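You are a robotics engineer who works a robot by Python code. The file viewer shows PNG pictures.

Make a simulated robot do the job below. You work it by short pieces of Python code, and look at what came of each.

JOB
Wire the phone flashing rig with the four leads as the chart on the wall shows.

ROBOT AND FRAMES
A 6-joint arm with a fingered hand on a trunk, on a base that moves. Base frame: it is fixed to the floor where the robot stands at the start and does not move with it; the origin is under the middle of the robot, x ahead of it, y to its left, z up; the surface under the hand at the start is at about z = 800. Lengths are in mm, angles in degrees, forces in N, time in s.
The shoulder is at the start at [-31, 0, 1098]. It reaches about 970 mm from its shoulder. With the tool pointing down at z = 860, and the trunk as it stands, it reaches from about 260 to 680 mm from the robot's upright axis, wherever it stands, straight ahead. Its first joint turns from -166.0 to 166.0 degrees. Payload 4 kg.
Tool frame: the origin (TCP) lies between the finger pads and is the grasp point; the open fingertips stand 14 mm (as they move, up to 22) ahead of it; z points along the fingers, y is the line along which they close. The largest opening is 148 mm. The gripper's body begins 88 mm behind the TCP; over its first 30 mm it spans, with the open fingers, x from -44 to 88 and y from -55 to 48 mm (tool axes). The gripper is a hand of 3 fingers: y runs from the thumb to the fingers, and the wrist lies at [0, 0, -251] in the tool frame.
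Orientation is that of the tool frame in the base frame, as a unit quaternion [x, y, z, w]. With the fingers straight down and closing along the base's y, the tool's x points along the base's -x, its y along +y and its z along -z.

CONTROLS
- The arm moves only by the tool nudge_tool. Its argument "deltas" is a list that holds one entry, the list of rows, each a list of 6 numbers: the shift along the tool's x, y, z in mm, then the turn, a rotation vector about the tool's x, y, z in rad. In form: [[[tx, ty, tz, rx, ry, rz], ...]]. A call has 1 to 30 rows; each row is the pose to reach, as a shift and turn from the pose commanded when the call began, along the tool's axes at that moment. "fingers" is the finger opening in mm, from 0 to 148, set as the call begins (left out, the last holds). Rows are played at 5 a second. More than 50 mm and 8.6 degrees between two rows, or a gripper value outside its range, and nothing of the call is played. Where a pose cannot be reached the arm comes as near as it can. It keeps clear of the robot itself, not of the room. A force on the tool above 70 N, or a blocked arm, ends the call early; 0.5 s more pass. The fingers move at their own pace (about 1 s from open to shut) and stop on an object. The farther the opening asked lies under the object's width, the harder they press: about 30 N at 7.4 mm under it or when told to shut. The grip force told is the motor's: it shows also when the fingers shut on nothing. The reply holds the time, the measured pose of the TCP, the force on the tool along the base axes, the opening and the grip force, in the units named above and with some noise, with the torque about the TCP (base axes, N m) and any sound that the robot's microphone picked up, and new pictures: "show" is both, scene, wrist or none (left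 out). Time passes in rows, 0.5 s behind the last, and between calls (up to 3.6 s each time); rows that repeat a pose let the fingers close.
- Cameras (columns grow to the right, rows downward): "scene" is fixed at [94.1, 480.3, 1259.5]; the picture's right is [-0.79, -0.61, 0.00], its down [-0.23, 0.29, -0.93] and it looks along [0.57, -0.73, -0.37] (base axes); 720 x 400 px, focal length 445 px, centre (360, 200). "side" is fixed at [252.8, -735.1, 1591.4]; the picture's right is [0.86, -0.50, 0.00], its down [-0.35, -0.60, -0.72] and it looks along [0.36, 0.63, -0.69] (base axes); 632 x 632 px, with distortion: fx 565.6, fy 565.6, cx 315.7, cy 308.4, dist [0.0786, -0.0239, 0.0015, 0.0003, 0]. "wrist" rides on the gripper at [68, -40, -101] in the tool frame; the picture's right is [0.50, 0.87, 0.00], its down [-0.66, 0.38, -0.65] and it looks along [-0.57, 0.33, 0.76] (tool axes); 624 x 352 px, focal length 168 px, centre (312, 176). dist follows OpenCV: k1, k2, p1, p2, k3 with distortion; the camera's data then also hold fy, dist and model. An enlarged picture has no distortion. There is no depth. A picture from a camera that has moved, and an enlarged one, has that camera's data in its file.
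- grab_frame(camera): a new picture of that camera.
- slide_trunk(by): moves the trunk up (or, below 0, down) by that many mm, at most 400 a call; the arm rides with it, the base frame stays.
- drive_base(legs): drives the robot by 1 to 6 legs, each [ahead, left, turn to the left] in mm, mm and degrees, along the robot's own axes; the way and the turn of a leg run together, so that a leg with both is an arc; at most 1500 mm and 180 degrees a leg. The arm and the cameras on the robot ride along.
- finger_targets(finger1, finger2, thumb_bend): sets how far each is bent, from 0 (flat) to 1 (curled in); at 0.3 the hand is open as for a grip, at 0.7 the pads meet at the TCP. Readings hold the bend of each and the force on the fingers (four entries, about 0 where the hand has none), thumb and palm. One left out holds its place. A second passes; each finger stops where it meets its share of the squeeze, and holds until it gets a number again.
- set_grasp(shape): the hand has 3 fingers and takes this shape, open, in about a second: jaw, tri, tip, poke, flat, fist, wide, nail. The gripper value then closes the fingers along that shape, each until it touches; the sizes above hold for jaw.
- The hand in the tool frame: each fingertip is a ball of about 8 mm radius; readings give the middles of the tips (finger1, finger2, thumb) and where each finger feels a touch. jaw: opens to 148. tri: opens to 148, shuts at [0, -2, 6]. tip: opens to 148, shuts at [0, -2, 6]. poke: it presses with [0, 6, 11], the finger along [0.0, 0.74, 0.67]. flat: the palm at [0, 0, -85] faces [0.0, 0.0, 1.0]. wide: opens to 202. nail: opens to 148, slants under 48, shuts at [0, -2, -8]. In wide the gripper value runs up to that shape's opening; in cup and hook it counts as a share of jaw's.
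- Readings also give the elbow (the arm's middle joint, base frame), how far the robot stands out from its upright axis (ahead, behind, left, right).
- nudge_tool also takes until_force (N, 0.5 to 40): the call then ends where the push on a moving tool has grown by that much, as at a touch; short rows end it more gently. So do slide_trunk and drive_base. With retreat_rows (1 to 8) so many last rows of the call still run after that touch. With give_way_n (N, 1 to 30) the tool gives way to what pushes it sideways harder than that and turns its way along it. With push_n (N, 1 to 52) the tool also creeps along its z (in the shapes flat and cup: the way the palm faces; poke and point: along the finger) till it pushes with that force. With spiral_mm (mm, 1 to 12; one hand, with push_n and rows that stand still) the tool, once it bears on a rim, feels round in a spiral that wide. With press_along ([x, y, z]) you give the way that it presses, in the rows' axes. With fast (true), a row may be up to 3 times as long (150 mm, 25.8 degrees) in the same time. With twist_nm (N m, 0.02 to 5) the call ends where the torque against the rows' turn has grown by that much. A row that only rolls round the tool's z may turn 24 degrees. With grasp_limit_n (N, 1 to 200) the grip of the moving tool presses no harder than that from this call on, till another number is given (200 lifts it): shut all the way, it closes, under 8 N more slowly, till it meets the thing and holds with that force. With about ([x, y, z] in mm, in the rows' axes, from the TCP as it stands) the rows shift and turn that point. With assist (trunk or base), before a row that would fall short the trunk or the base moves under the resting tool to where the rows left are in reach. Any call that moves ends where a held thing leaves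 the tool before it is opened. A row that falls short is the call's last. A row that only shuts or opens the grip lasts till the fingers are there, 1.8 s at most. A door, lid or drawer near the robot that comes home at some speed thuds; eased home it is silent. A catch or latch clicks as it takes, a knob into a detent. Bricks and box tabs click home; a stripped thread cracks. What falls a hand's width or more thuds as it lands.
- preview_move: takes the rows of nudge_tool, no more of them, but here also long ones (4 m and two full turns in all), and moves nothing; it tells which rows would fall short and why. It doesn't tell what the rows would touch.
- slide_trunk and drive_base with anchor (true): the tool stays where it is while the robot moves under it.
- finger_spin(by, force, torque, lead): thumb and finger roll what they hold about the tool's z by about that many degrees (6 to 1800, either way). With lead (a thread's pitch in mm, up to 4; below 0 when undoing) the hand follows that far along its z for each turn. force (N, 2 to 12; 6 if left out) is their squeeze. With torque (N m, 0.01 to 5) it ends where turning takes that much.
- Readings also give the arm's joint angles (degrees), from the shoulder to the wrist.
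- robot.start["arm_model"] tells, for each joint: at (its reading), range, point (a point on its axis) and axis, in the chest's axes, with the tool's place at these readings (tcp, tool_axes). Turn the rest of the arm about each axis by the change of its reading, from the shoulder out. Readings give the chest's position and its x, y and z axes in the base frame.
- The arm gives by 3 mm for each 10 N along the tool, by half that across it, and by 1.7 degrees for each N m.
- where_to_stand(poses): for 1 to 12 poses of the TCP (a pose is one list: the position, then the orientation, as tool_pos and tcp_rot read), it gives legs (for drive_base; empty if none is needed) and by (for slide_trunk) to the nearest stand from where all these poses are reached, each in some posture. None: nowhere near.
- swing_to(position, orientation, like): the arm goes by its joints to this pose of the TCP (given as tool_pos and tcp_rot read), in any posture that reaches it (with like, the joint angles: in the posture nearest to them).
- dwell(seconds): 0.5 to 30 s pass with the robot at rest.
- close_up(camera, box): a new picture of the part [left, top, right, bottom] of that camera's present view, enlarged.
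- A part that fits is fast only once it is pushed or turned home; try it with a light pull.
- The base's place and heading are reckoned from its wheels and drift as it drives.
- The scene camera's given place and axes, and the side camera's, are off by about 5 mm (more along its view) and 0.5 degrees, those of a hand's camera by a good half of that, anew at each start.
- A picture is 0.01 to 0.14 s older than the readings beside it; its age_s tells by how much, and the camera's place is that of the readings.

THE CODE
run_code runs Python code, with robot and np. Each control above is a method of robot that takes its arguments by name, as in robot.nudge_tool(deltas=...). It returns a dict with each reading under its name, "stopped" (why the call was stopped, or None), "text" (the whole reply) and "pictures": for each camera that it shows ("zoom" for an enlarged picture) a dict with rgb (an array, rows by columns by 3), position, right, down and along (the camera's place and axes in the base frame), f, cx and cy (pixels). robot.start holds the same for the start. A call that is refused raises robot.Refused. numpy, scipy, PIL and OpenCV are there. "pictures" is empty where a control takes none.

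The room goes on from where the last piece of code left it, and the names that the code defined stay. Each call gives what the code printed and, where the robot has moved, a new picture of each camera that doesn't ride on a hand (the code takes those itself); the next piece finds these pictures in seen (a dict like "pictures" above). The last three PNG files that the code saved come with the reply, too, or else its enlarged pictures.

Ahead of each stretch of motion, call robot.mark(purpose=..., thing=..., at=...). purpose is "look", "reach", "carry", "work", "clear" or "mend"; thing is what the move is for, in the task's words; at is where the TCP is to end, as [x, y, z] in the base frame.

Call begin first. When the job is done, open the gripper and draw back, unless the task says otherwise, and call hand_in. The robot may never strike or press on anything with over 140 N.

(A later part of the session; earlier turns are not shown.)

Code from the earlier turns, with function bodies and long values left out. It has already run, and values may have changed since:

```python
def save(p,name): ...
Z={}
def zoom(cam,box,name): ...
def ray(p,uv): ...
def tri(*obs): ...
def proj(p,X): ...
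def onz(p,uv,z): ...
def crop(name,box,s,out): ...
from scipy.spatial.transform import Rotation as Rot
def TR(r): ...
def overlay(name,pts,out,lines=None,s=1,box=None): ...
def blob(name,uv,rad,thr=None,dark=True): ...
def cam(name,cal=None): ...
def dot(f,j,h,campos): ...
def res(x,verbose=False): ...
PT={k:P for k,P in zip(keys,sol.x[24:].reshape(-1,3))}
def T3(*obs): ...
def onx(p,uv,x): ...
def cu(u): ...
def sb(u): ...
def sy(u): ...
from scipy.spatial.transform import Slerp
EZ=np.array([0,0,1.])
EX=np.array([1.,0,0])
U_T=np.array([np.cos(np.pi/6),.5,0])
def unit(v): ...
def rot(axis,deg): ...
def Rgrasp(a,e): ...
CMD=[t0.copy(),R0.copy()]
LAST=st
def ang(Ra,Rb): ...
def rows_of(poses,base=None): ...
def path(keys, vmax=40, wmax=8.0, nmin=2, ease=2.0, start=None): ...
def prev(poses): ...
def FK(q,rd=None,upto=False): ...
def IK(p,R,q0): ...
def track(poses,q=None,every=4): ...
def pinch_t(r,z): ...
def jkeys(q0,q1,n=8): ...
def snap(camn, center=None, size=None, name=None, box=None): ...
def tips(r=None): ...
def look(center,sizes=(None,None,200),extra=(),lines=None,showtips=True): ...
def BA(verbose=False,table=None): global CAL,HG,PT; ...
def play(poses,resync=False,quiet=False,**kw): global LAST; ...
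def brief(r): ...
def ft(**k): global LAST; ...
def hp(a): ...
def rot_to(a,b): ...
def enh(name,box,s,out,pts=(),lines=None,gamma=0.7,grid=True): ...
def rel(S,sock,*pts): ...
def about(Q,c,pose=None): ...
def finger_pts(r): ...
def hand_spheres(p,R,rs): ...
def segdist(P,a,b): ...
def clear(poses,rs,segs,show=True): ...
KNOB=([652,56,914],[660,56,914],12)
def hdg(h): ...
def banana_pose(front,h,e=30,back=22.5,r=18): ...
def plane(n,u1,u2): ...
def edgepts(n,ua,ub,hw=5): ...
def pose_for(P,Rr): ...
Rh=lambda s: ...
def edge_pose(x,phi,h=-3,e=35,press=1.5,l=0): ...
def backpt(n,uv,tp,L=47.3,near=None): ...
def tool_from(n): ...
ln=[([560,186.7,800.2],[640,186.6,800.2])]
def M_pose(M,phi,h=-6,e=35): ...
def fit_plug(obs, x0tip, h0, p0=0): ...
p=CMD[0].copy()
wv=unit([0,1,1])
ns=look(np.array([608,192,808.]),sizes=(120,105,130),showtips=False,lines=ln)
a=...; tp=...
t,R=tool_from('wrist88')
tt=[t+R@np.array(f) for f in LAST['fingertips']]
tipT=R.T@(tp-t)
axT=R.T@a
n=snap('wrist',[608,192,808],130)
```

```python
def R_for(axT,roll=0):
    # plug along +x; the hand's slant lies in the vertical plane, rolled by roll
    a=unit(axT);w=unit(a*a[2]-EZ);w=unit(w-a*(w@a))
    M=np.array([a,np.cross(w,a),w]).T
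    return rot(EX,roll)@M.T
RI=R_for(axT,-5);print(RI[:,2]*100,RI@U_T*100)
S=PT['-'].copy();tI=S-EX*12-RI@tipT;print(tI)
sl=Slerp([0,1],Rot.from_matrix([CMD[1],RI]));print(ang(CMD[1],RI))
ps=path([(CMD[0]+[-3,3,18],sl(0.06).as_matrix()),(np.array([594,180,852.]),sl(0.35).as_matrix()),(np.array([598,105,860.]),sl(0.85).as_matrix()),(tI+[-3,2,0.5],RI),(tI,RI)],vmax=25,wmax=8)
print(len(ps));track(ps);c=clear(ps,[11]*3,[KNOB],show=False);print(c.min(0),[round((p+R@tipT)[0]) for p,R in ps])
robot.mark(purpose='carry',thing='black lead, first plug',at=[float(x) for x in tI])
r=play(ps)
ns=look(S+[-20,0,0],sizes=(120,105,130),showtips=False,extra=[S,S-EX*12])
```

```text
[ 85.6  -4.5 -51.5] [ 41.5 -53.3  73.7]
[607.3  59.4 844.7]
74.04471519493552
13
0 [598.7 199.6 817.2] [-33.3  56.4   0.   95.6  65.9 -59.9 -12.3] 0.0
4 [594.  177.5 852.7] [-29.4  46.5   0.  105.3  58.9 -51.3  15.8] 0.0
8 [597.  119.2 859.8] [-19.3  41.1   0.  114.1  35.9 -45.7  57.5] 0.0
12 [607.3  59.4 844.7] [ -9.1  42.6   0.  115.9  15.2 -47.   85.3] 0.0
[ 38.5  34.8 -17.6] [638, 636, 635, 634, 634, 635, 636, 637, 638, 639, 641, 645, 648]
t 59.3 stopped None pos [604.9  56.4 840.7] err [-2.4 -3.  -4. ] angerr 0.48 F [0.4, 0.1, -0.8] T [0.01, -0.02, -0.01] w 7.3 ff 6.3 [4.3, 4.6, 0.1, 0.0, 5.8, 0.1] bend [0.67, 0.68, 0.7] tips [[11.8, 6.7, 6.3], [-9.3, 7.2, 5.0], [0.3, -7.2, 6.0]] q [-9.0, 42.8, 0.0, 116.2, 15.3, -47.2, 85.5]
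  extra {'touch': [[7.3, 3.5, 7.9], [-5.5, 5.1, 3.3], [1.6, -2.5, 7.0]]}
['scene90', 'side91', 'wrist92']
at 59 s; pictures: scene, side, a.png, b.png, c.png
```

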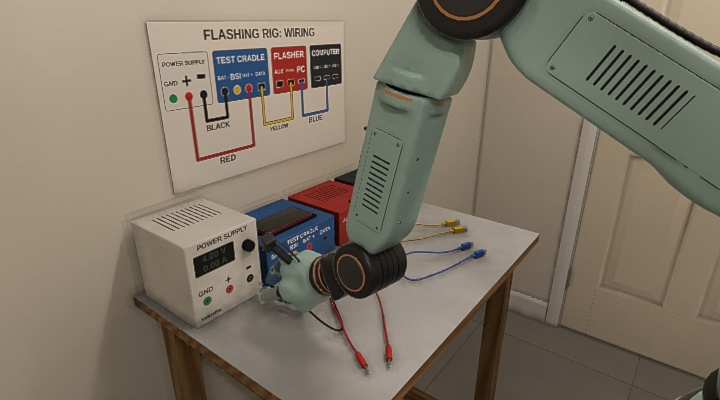

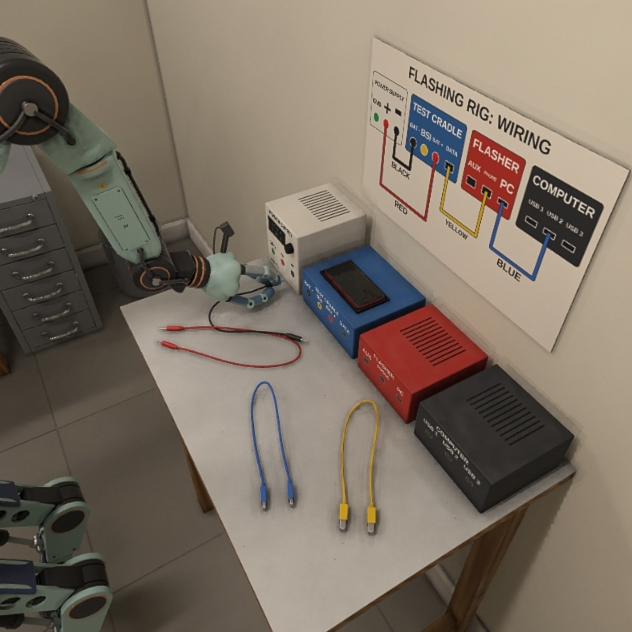

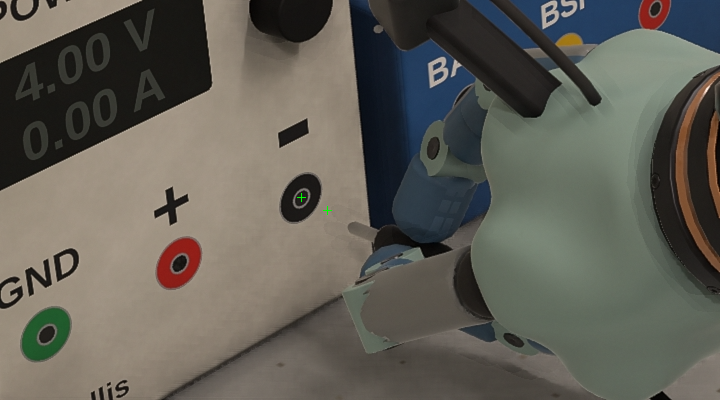

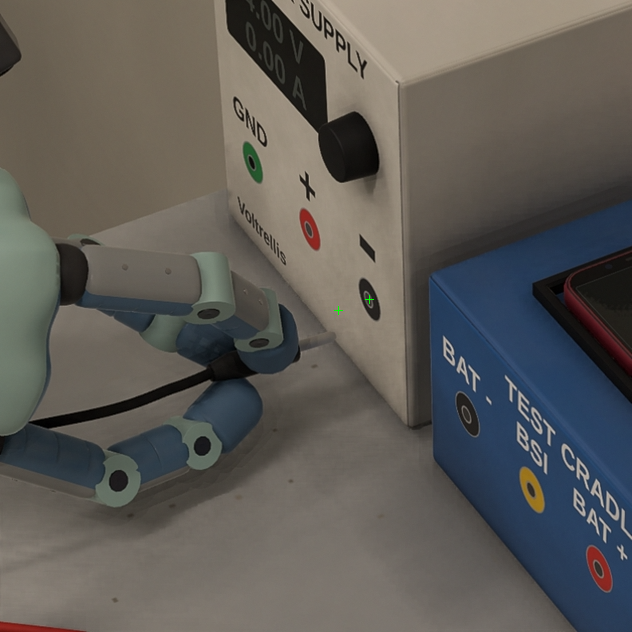

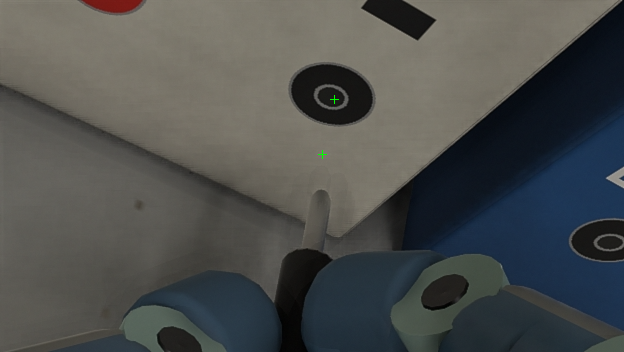

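```python
n=snap('wrist',S+[-32,-3,-4],150);print(n)
enh(n,(180,0,460,352),3,'c.png',gamma=0.8);enh('scene90',(270,160,430,280),5,'a.png',gamma=1);enh('side91',(190,270,400,410),4,'b.png',gamma=0.8)
print(tool_from(n)[0],tool_from('wrist92')[0],LAST['tool_pos'],CMD[0])
```

```text
wrist93
[605.5  56.1 840.9] [605.5  56.1 840.9] [604.9, 56.4, 840.7] [607.3  59.4 844.7]
at 59 s; pictures: c.png, a.png, b.png
```

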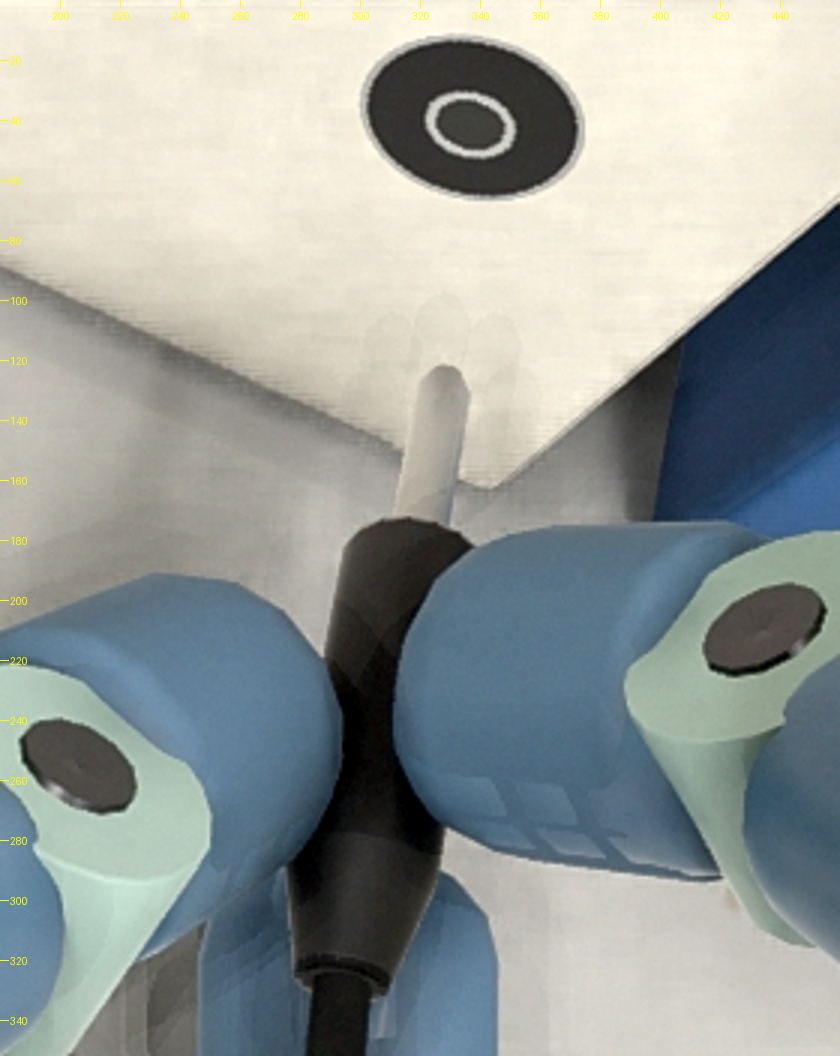

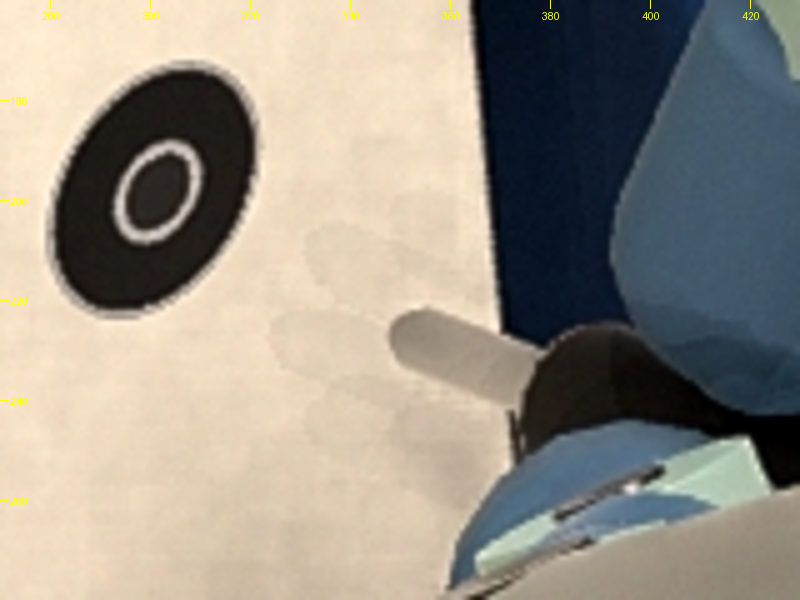

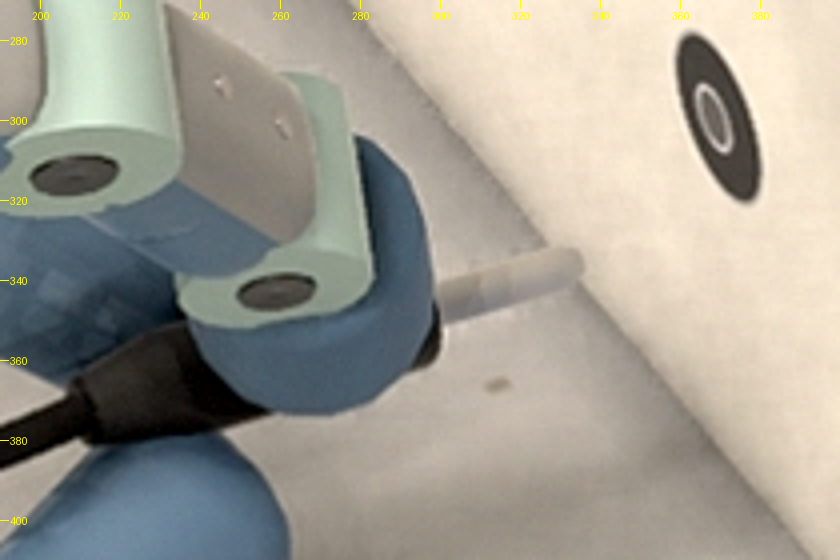

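```python
tp,bk=rel(S,[('scene90',(301.5,198)),('side91',(368.5,299.3)),('wrist93',(336.7,41.3))],[('scene90',(354.5,228)),('side91',(330.5,337.2)),('wrist93',(327,131))],[('side91',(210.5,373)),('wrist93',(293.5,326))])
print(np.linalg.norm(tp-bk),hp(tp-bk))
CMD[0]=np.array([605.3,56.2,840.8])
t,R=tool_from('wrist93');a=unit(tp-bk)
for f in LAST['fingertips']: q=t+R@np.array(f);print(round((tp+2*a-q)@a,1))
```

```text
{'scene90': array([-0.5, -0.4]), 'side91': array([ 0.5, -0.2]), 'wrist93': array([3.2, 2.6])}
[643.2  53.4 836.8] rel [-17.3  -4.6  -6. ] [0.2 0.2 0.4]
[598.3  53.5 840.7] rel [-62.2  -4.5  -2.1] [0.5 0.5]
45.109831135681425 [-0.1 -5. ]
29.5
40.0
34.0
at 59 s; pictures: none, as the robot has not moved
```

```python
Q=rot_to(tp-bk,EX);p,R=about(Q,tp);p=p+(S-EX*5.5-tp)
ps=path([(p-EX*3,R),(p,R)],vmax=5,wmax=3,ease=1)
robot.mark(purpose='work',thing='black lead into power supply minus',at=[float(x) for x in p+[18,0,0]])
r=play(ps,grasp_limit_n=16)
def look3(c,sizes=(120,105,140),half=(90,100,150),gam=0.8):
    ns=[]
    for camn,sz,o,h in zip(('scene','side','wrist'),sizes,'abc',half):
        n=snap(camn,c,sz);ns.append(n);u=proj(cam(n),c);H,W=Z[n]['rgb'].shape[:2]
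        hv=int(h*(0.75 if camn!='wrist' else 1.2))
        box=(int(max(u[0]-h,0)),int(max(u[1]-hv,0)),int(min(u[0]+h,W)),int(min(u[1]+hv,H)))
        enh(n,box,5 if h<=100 else 3 if h<=170 else 2,o+'.png',gamma=gam)
    print(ns,tool_from(ns[2])[0]);return ns
ns=look3(S+[-22,0,0])
```

```text
t 60.3 stopped None pos [616.6  61.1 843.9] err [-0.3  0.4  0.4] angerr 0.42 F [-0.4, -0.1, 0.1] T [0.01, -0.03, -0.02] w 6.2 ff 11.3 [8.6, 8.9, 0.1, 0.1, 10.3, 0.0] bend [0.68, 0.69, 0.7] tips [[10.4, 6.9, 5.2], [-8.4, 6.8, 5.5], [0.3, -7.2, 6.0]] q [-9.7, 45.3, 0.0, 114.8, 15.2, -53.3, 86.0]
  extra {'touch': [[7.4, 3.8, 6.8], [-4.2, 3.9, 2.7], [0.7, -2.0, 5.8]]}
['scene94', 'side95', 'wrist96'] [616.   60.4 845.2]
at 60 s; pictures: scene, side, a.png, b.png, c.png
```

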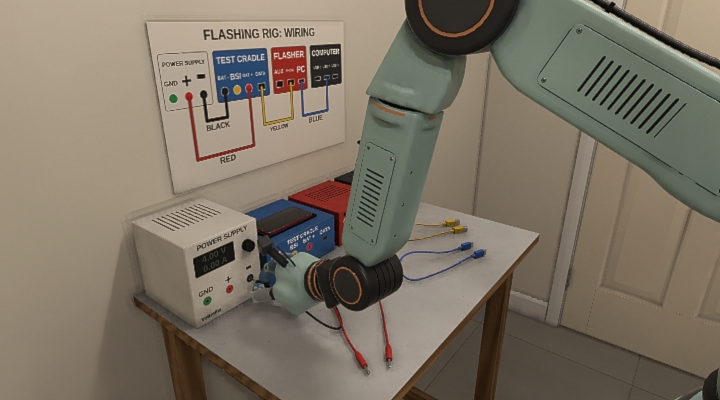

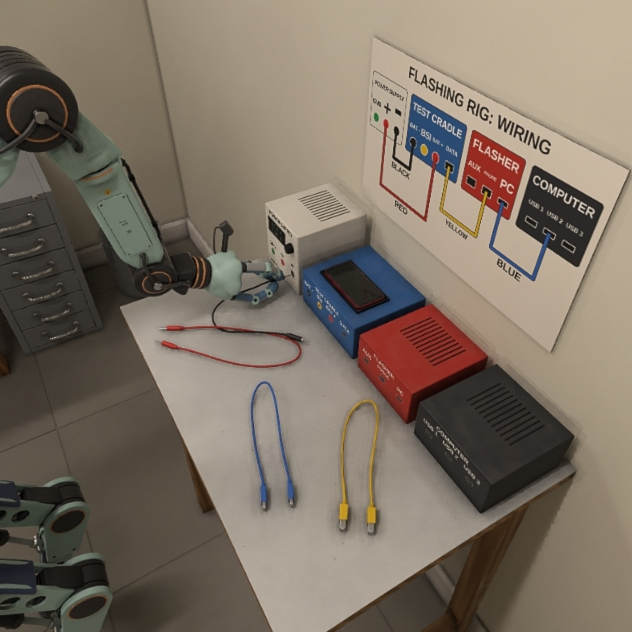

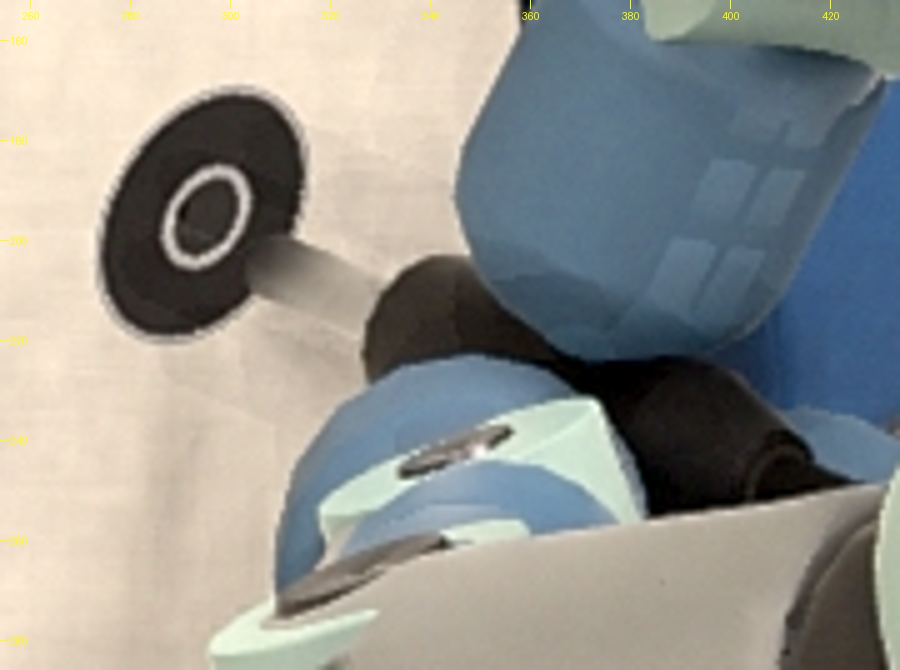

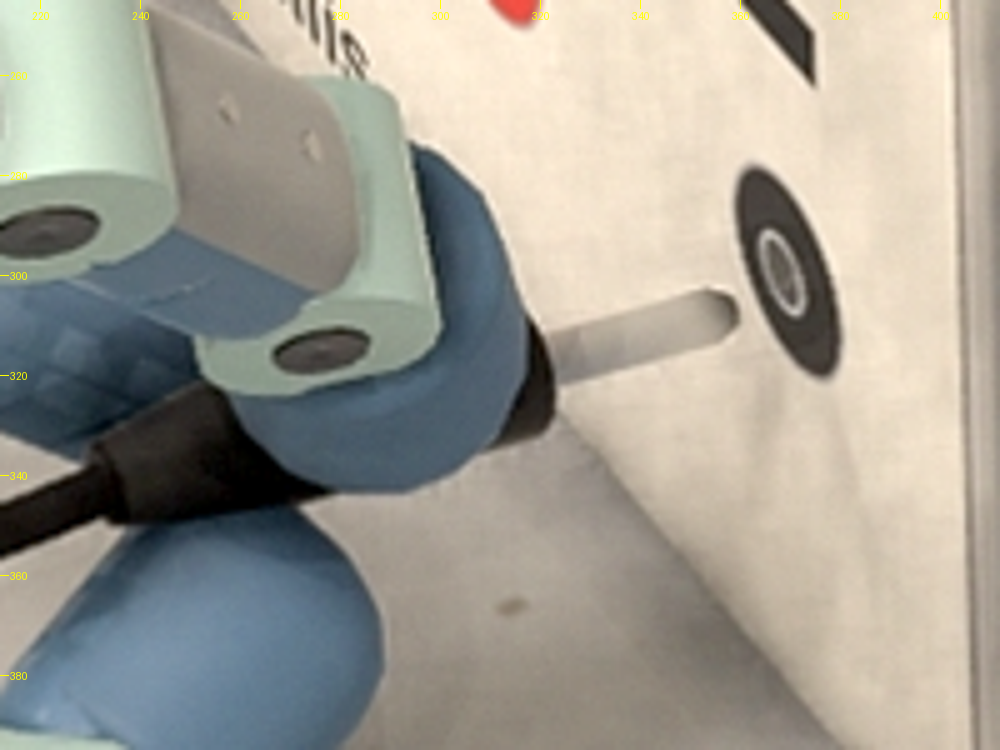

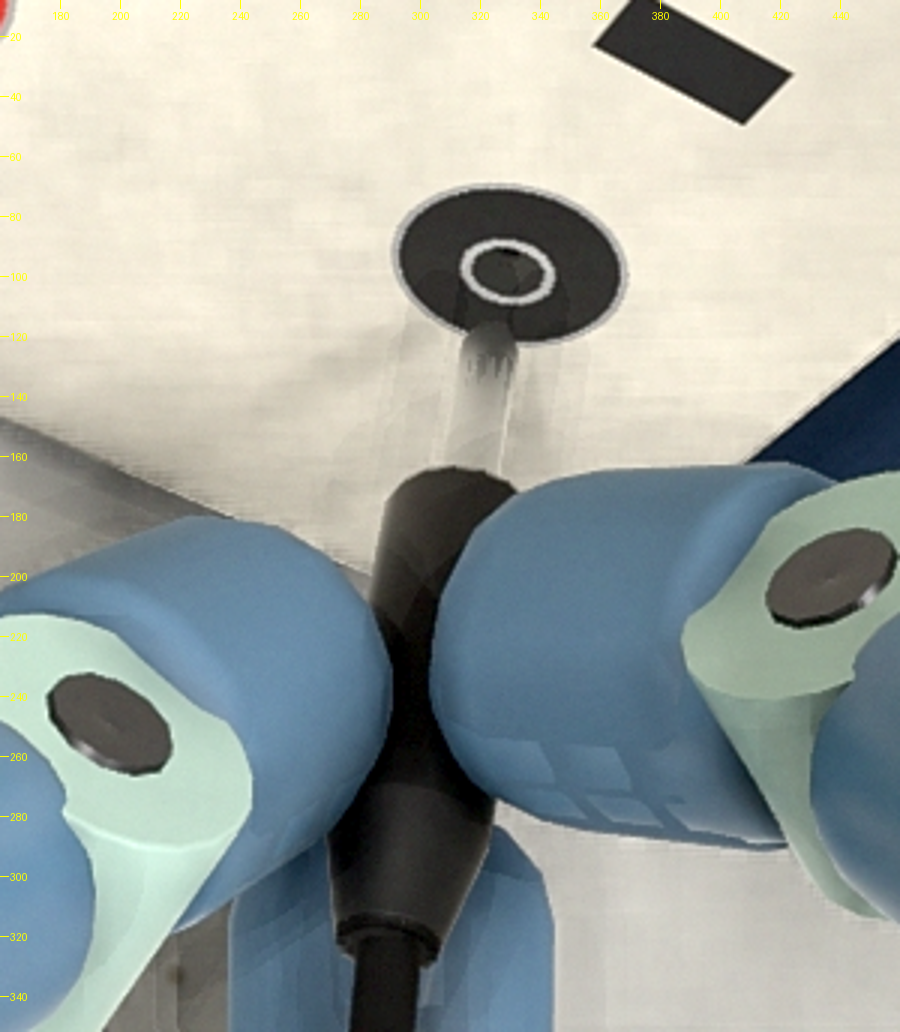

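```python
tp,bk=rel(S,[('scene94',(295.3,195.3)),('side95',(368.4,299.3)),('wrist96',(329.2,98.6))],[('scene94',(309,205.5)),('side95',(353.8,308.2)),('wrist96',(322.7,125))],[('scene94',(410,247)),('side95',(232,342)),('wrist96',(289,321))])
print(np.linalg.norm(tp-bk),hp(tp-bk))
Q=rot_to(tp-bk,EX);p,R=about(Q,tp);p=p+[0,S[1]-tp[1],S[2]-tp[2]];gap=S[0]-tp[0]-2;print(p-CMD[0],gap)
P0=(p.copy(),R.copy())
xs=np.r_[gap*0.5,gap+np.arange(0,19,1.5)]
r=play([(p+EX*x,R) for x in xs],until_force=4)
print('advance past the face',(CMD[0]-p)[0]-gap)
ns=look3(S+[-18,0,0])
```

```text
{'scene94': array([-0.5, -0.6]), 'side95': array([ 0.6, -0.2]), 'wrist96': array([-2.4, -1.9])}
[654.7  57.9 841.4] rel [-5.8 -0.2 -1.4] [0.  0.1 0.1]
[609.4  59.1 845.4] rel [-51.1   1.1   2.7] [0.2 0.5 0.6]
45.51682978142987 [-1.6 -5. ]
[-0.1 -0.9 -2. ] 3.759545910274255
t 62.5 stopped stopped in row 8: the force on the tool changed by as much as was asked; the commanded pose now lies on the row's line, as far along as the tool got pos [626.1  61.3 843.4] err [0.  1.4 1.9] angerr 0.19 F [-0.5, -0.1, 0.6] T [-0.01, -0.01, -0.02] w 7.4 ff 15.9 [14.2, 12.5, 0.0, 0.0, 15.8, 0.0] bend [0.68, 0.69, 0.7] tips [[11.0, 5.8, 5.5], [-9.2, 6.9, 4.0], [0.3, -7.4, 4.7]] q [-8.6, 48.7, 0.0, 113.5, 11.1, -60.3, 87.9]
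  extra {'touch': [[7.6, 3.9, 5.4], [-4.0, 4.1, 3.7], [1.1, -2.5, 4.7]]}
advance past the face 5.583862866803884
['scene97', 'side98', 'wrist99'] [626.2  58.8 843.5]
at 62 s; pictures: scene, side, a.png, b.png, c.png
```

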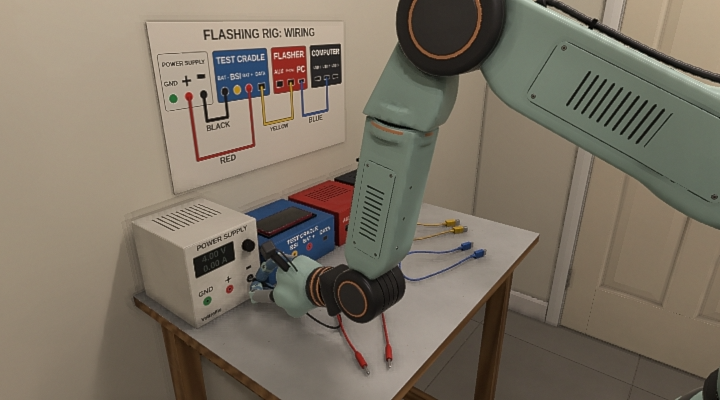

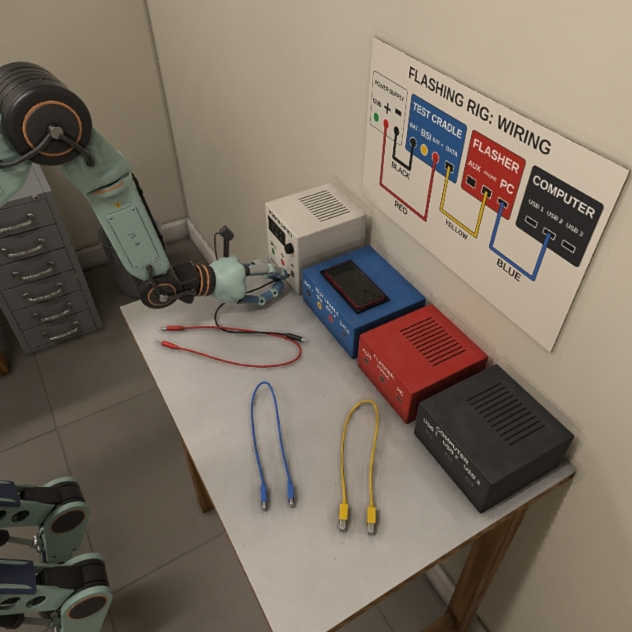

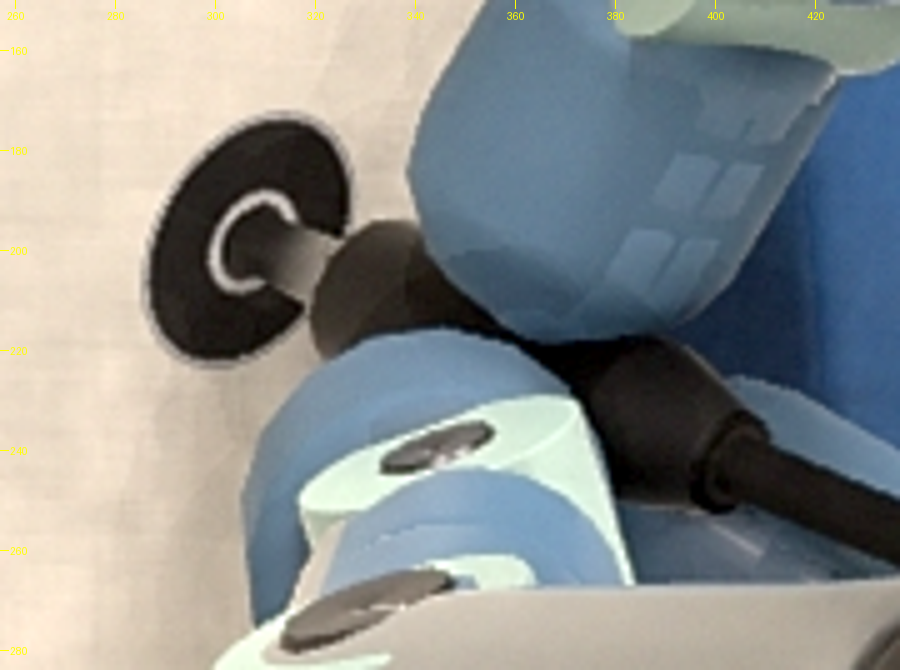

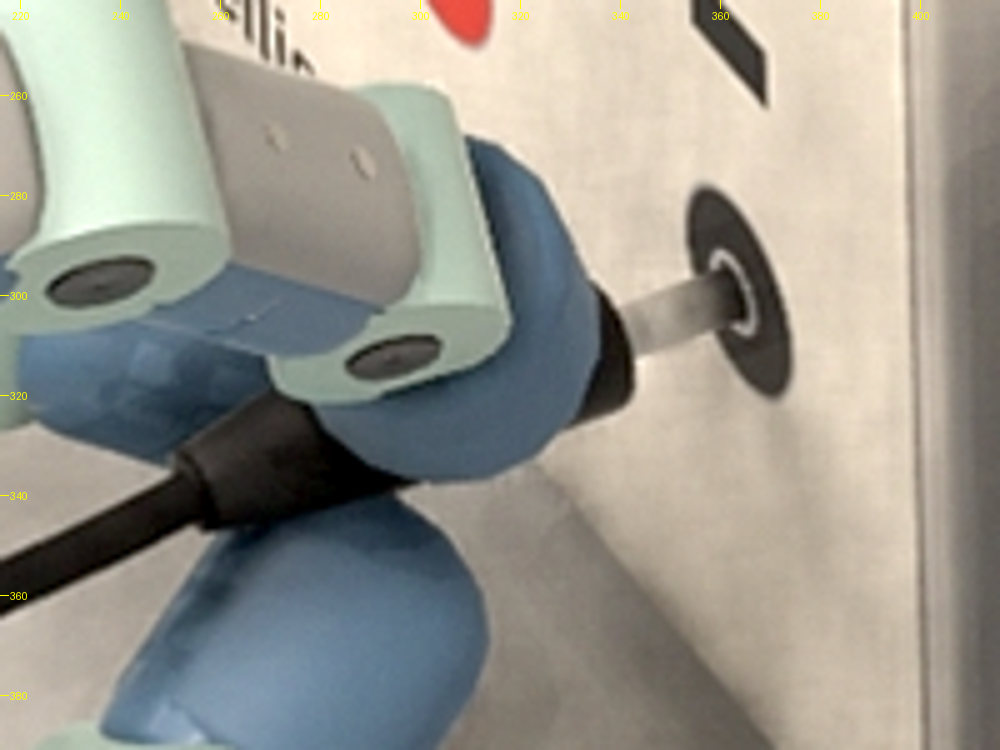

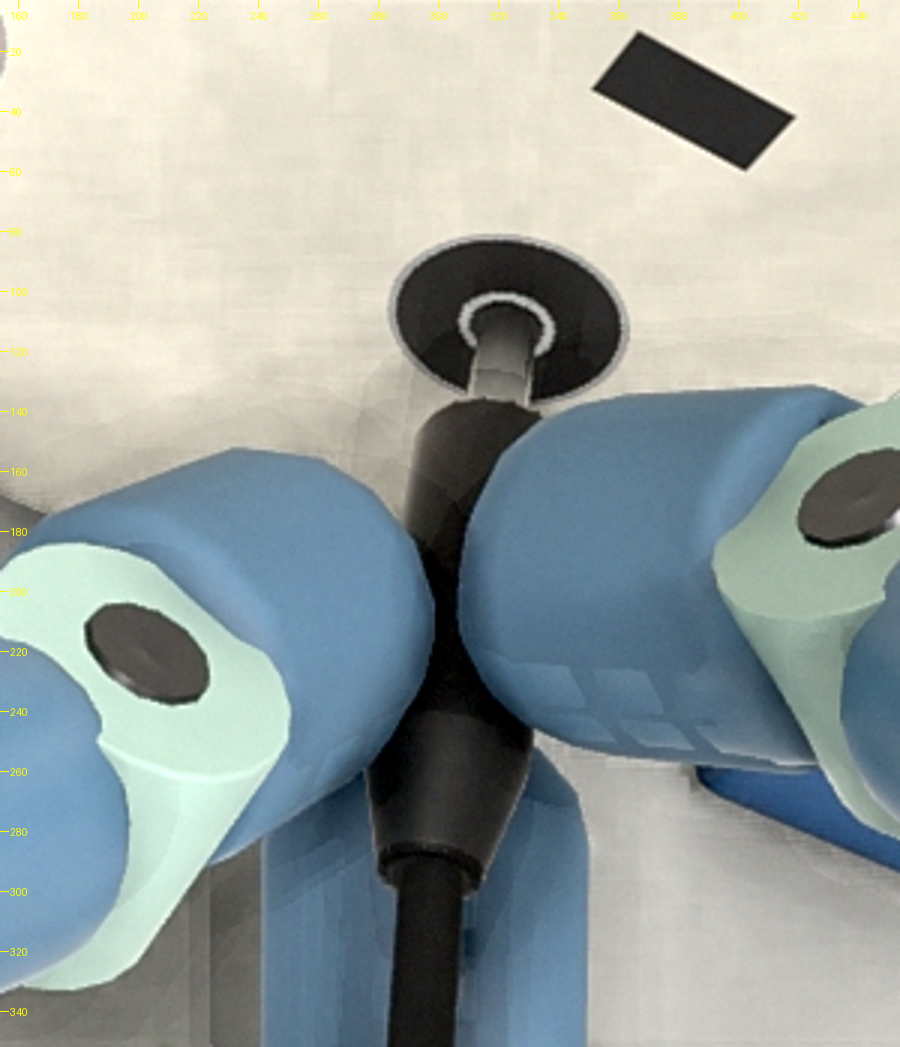

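```python
p=CMD[0].copy();R=CMD[1].copy()
r=play([(p+EX*x,R) for x in (1.5,3,4.5,6,6,6)],until_force=22)
ns=look3(S+[-18,0,0])
```

```text
t 63.8 stopped None pos [630.1  61.5 843. ] err [-2.   1.6  1.5] angerr 0.19 F [-5.0, -0.1, 0.4] T [0.01, -0.05, -0.02] w 7.2 ff 16.1 [15.0, 13.6, 0.0, 0.0, 16.3, 0.0] bend [0.68, 0.69, 0.7] tips [[11.0, 5.8, 5.5], [-7.8, 6.1, 4.7], [0.3, -7.4, 4.7]] q [-8.6, 48.8, 0.0, 112.6, 11.2, -59.5, 87.7]
  extra {'mean force': [-5.15, -0.03, 1.08], 'touch': [[7.2, 4.1, 6.3], [-4.4, 4.7, 2.9], [1.1, -2.3, 5.6]]}
['scene100', 'side101', 'wrist102'] [630.8  60.2 842.9]
at 64 s; pictures: scene, side, a.png, b.png, c.png
```

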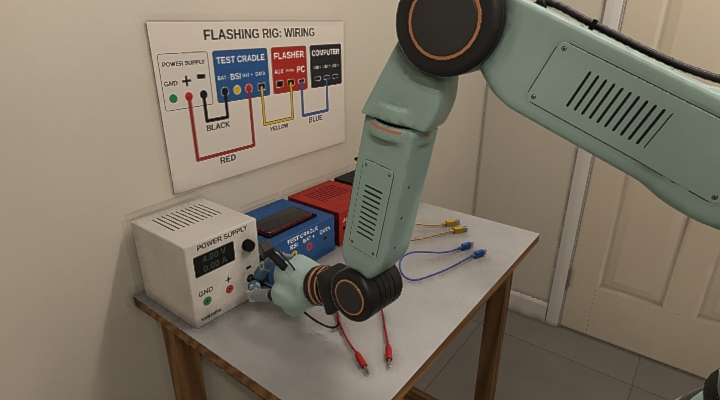

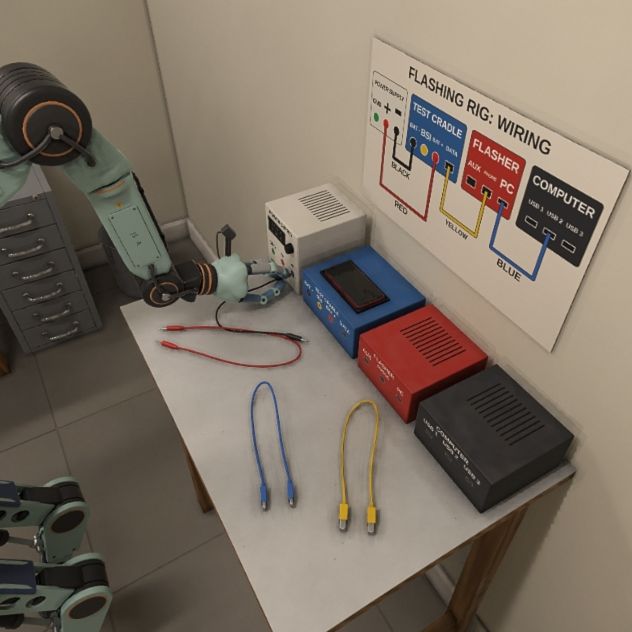

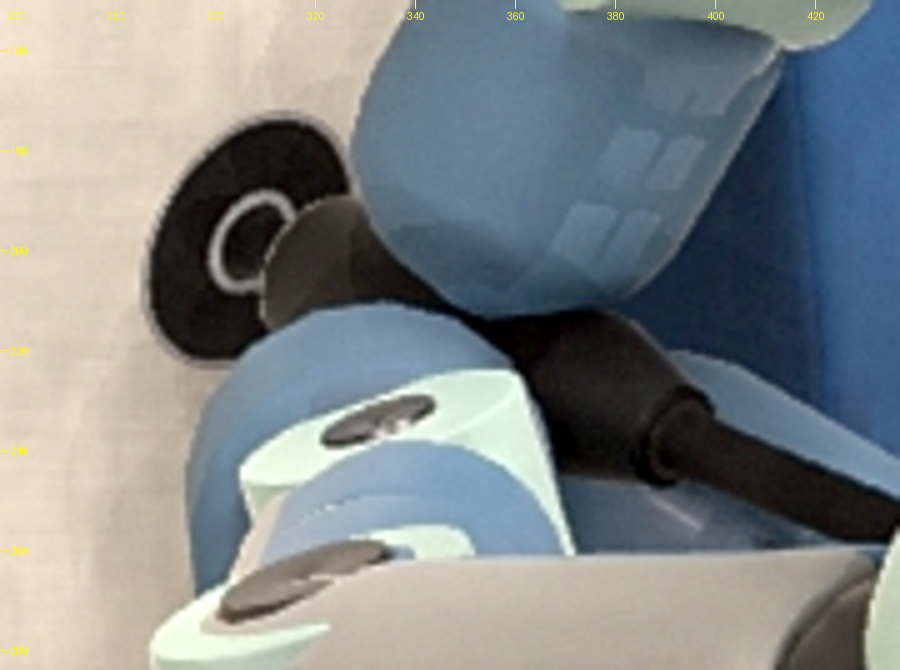

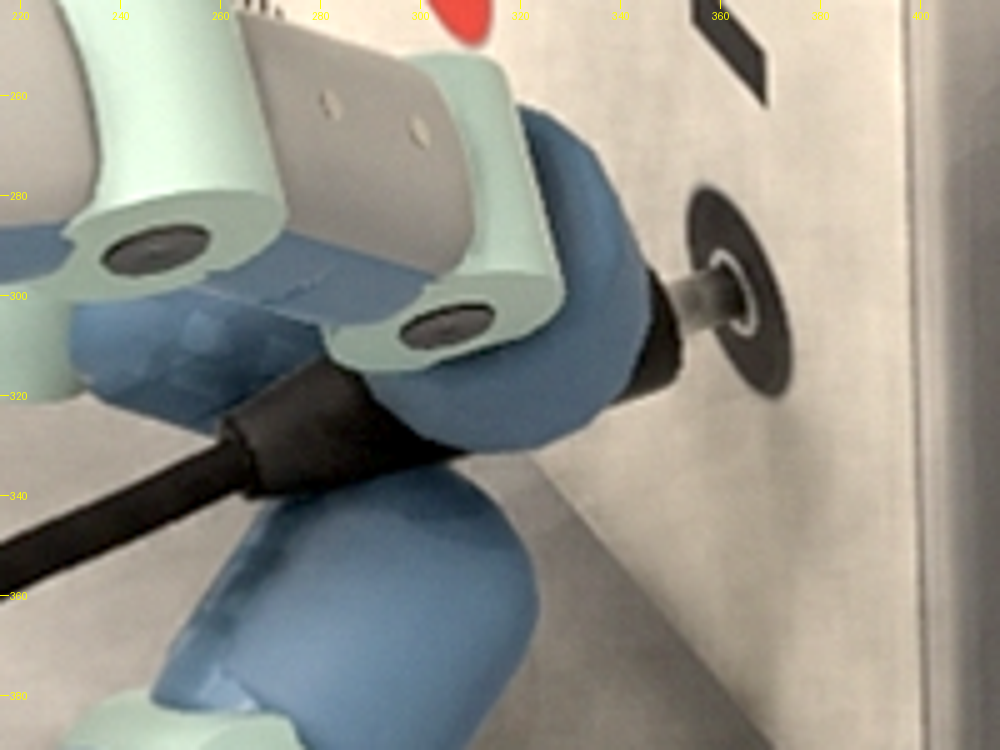

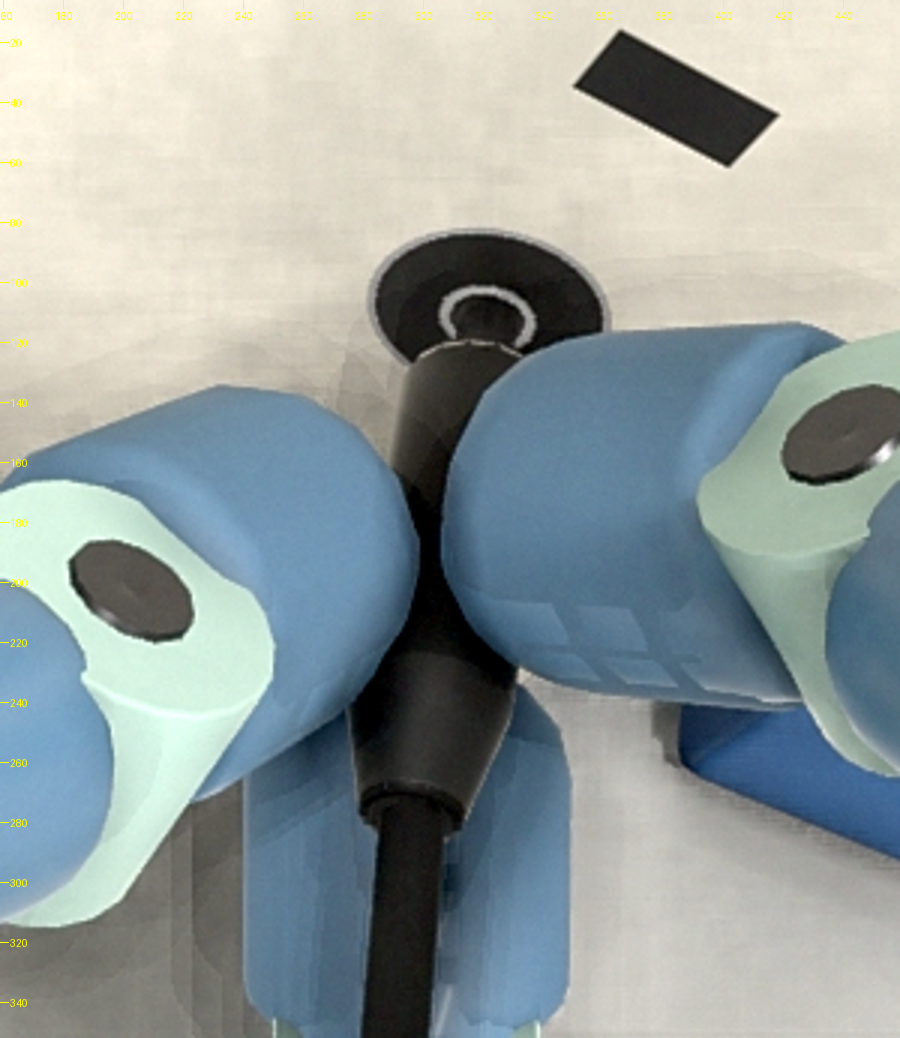

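```python
p=CMD[0].copy();R=CMD[1].copy()
r=play([(p+EX*x,R) for x in np.arange(1.5,12.1,1.5)],until_force=11)
print(r['text'][-400:])
ns=look3(S+[-18,0,0])
```

```text
t 65.7 stopped None pos [638.   62.4 842.6] err [-6.1  2.5  1.1] angerr 0.08 F [-12.8, 0.1, 0.6] T [-0.03, -0.07, -0.04] w 7.7 ff 16.4 [17.0, 14.7, 0.1, 0.0, 17.9, 0.0] bend [0.68, 0.69, 0.69] tips [[10.8, 6.2, 3.1], [-8.5, 5.5, 4.6], [0.3, -7.4, 4.7]] q [-8.4, 49.2, 0.0, 110.9, 11.2, -58.1, 87.5]
  extra {'touch': [[6.9, 4.5, 5.8], [-4.9, 4.5, 3.1], [0.6, -1.8, 5.0]], 'heard': 'snap'}
5.0]]
joint angles: [-8.4, 49.2, 0.0, 110.9, 11.2, -58.1, 87.5]
elbow: [303.1, 46.7, 1266.9]
joints allow a turn about the tool's z of: [80.0, -260.0]
trunk travel left (down, up): [-250.0, 67.0]
robot x, y, heading: [1.4, 1.9, -0.0]
stands out: [658.0, 294.0, 357.0, 260.0]
chest position: [-62.0, 0.3, 1102.7]
chest axes: [[0.9882, 0.0, -0.1529], [0.0, 1.0, 0.0], [0.1529, 0.0, 0.9882]]
heard: snap
['scene103', 'side104', 'wrist105'] [638.2  59.8 841.5]
at 66 s; pictures: scene, side, a.png, b.png, c.png
```

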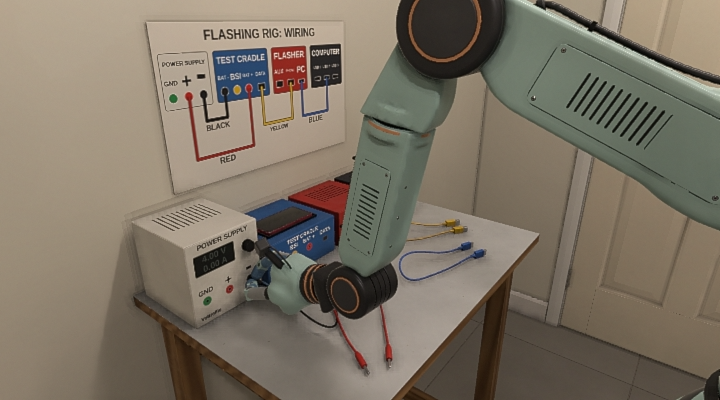

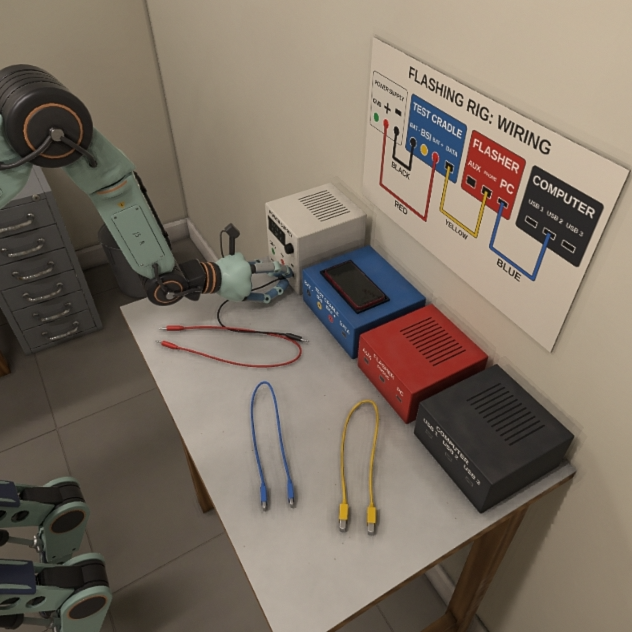

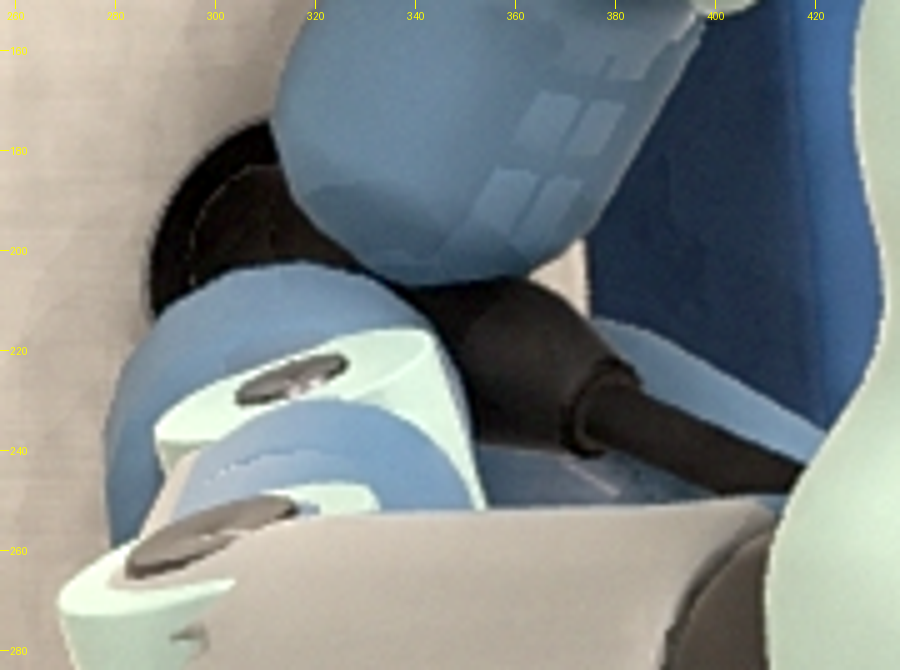

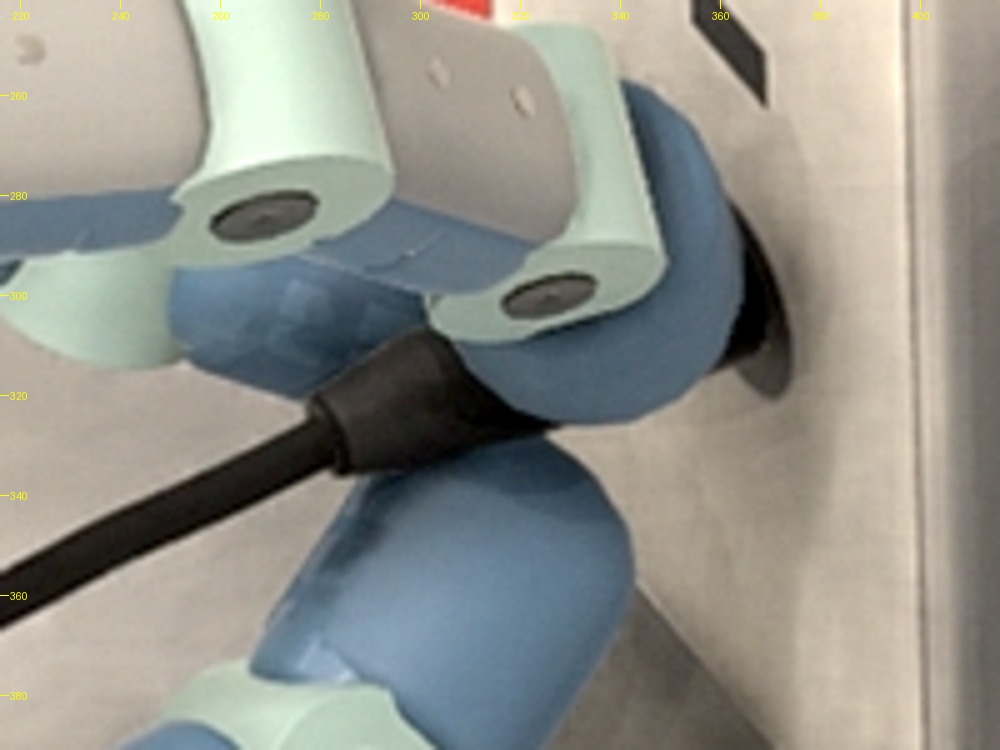

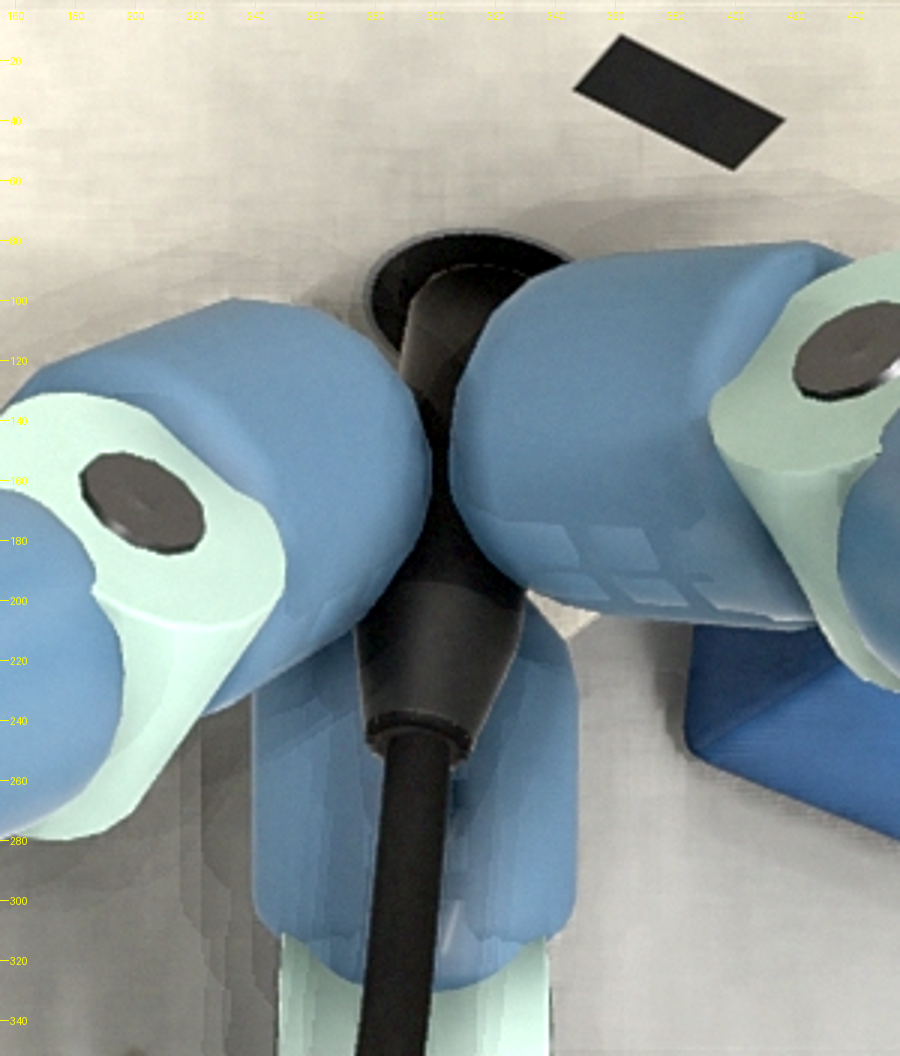

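```python
p=CMD[0].copy();R=CMD[1].copy()
r=play([(p-EX*x,R) for x in (3.5,7,9,10.5,10.5)])
n=snap('side',S+[-18,0,0],105);enh(n,(220,240,420,390),4,'a.png',gamma=0.8)
n=snap('side',[520,0,800],210);overlay(cam(n),[],'b.png',s=2);print(n)
```

```text
t 67.2 stopped None pos [636.1  62.4 843. ] err [2.5 2.5 1.5] angerr 0.15 F [3.3, -0.6, -0.4] T [0.02, -0.05, -0.01] w 6.6 ff 16.1 [12.1, 12.0, 0.0, 0.0, 13.2, 0.0] bend [0.68, 0.69, 0.7] tips [[11.8, 5.5, 4.7], [-7.6, 7.0, 5.0], [0.3, -7.4, 4.7]] q [-8.4, 49.1, 0.0, 111.7, 11.0, -59.0, 87.7]
  extra {'touch': [[6.9, 4.2, 6.8], [-4.4, 4.0, 2.1], [1.1, -2.0, 5.0]]}
side107
at 67 s; pictures: scene, side, a.png, b.png
```

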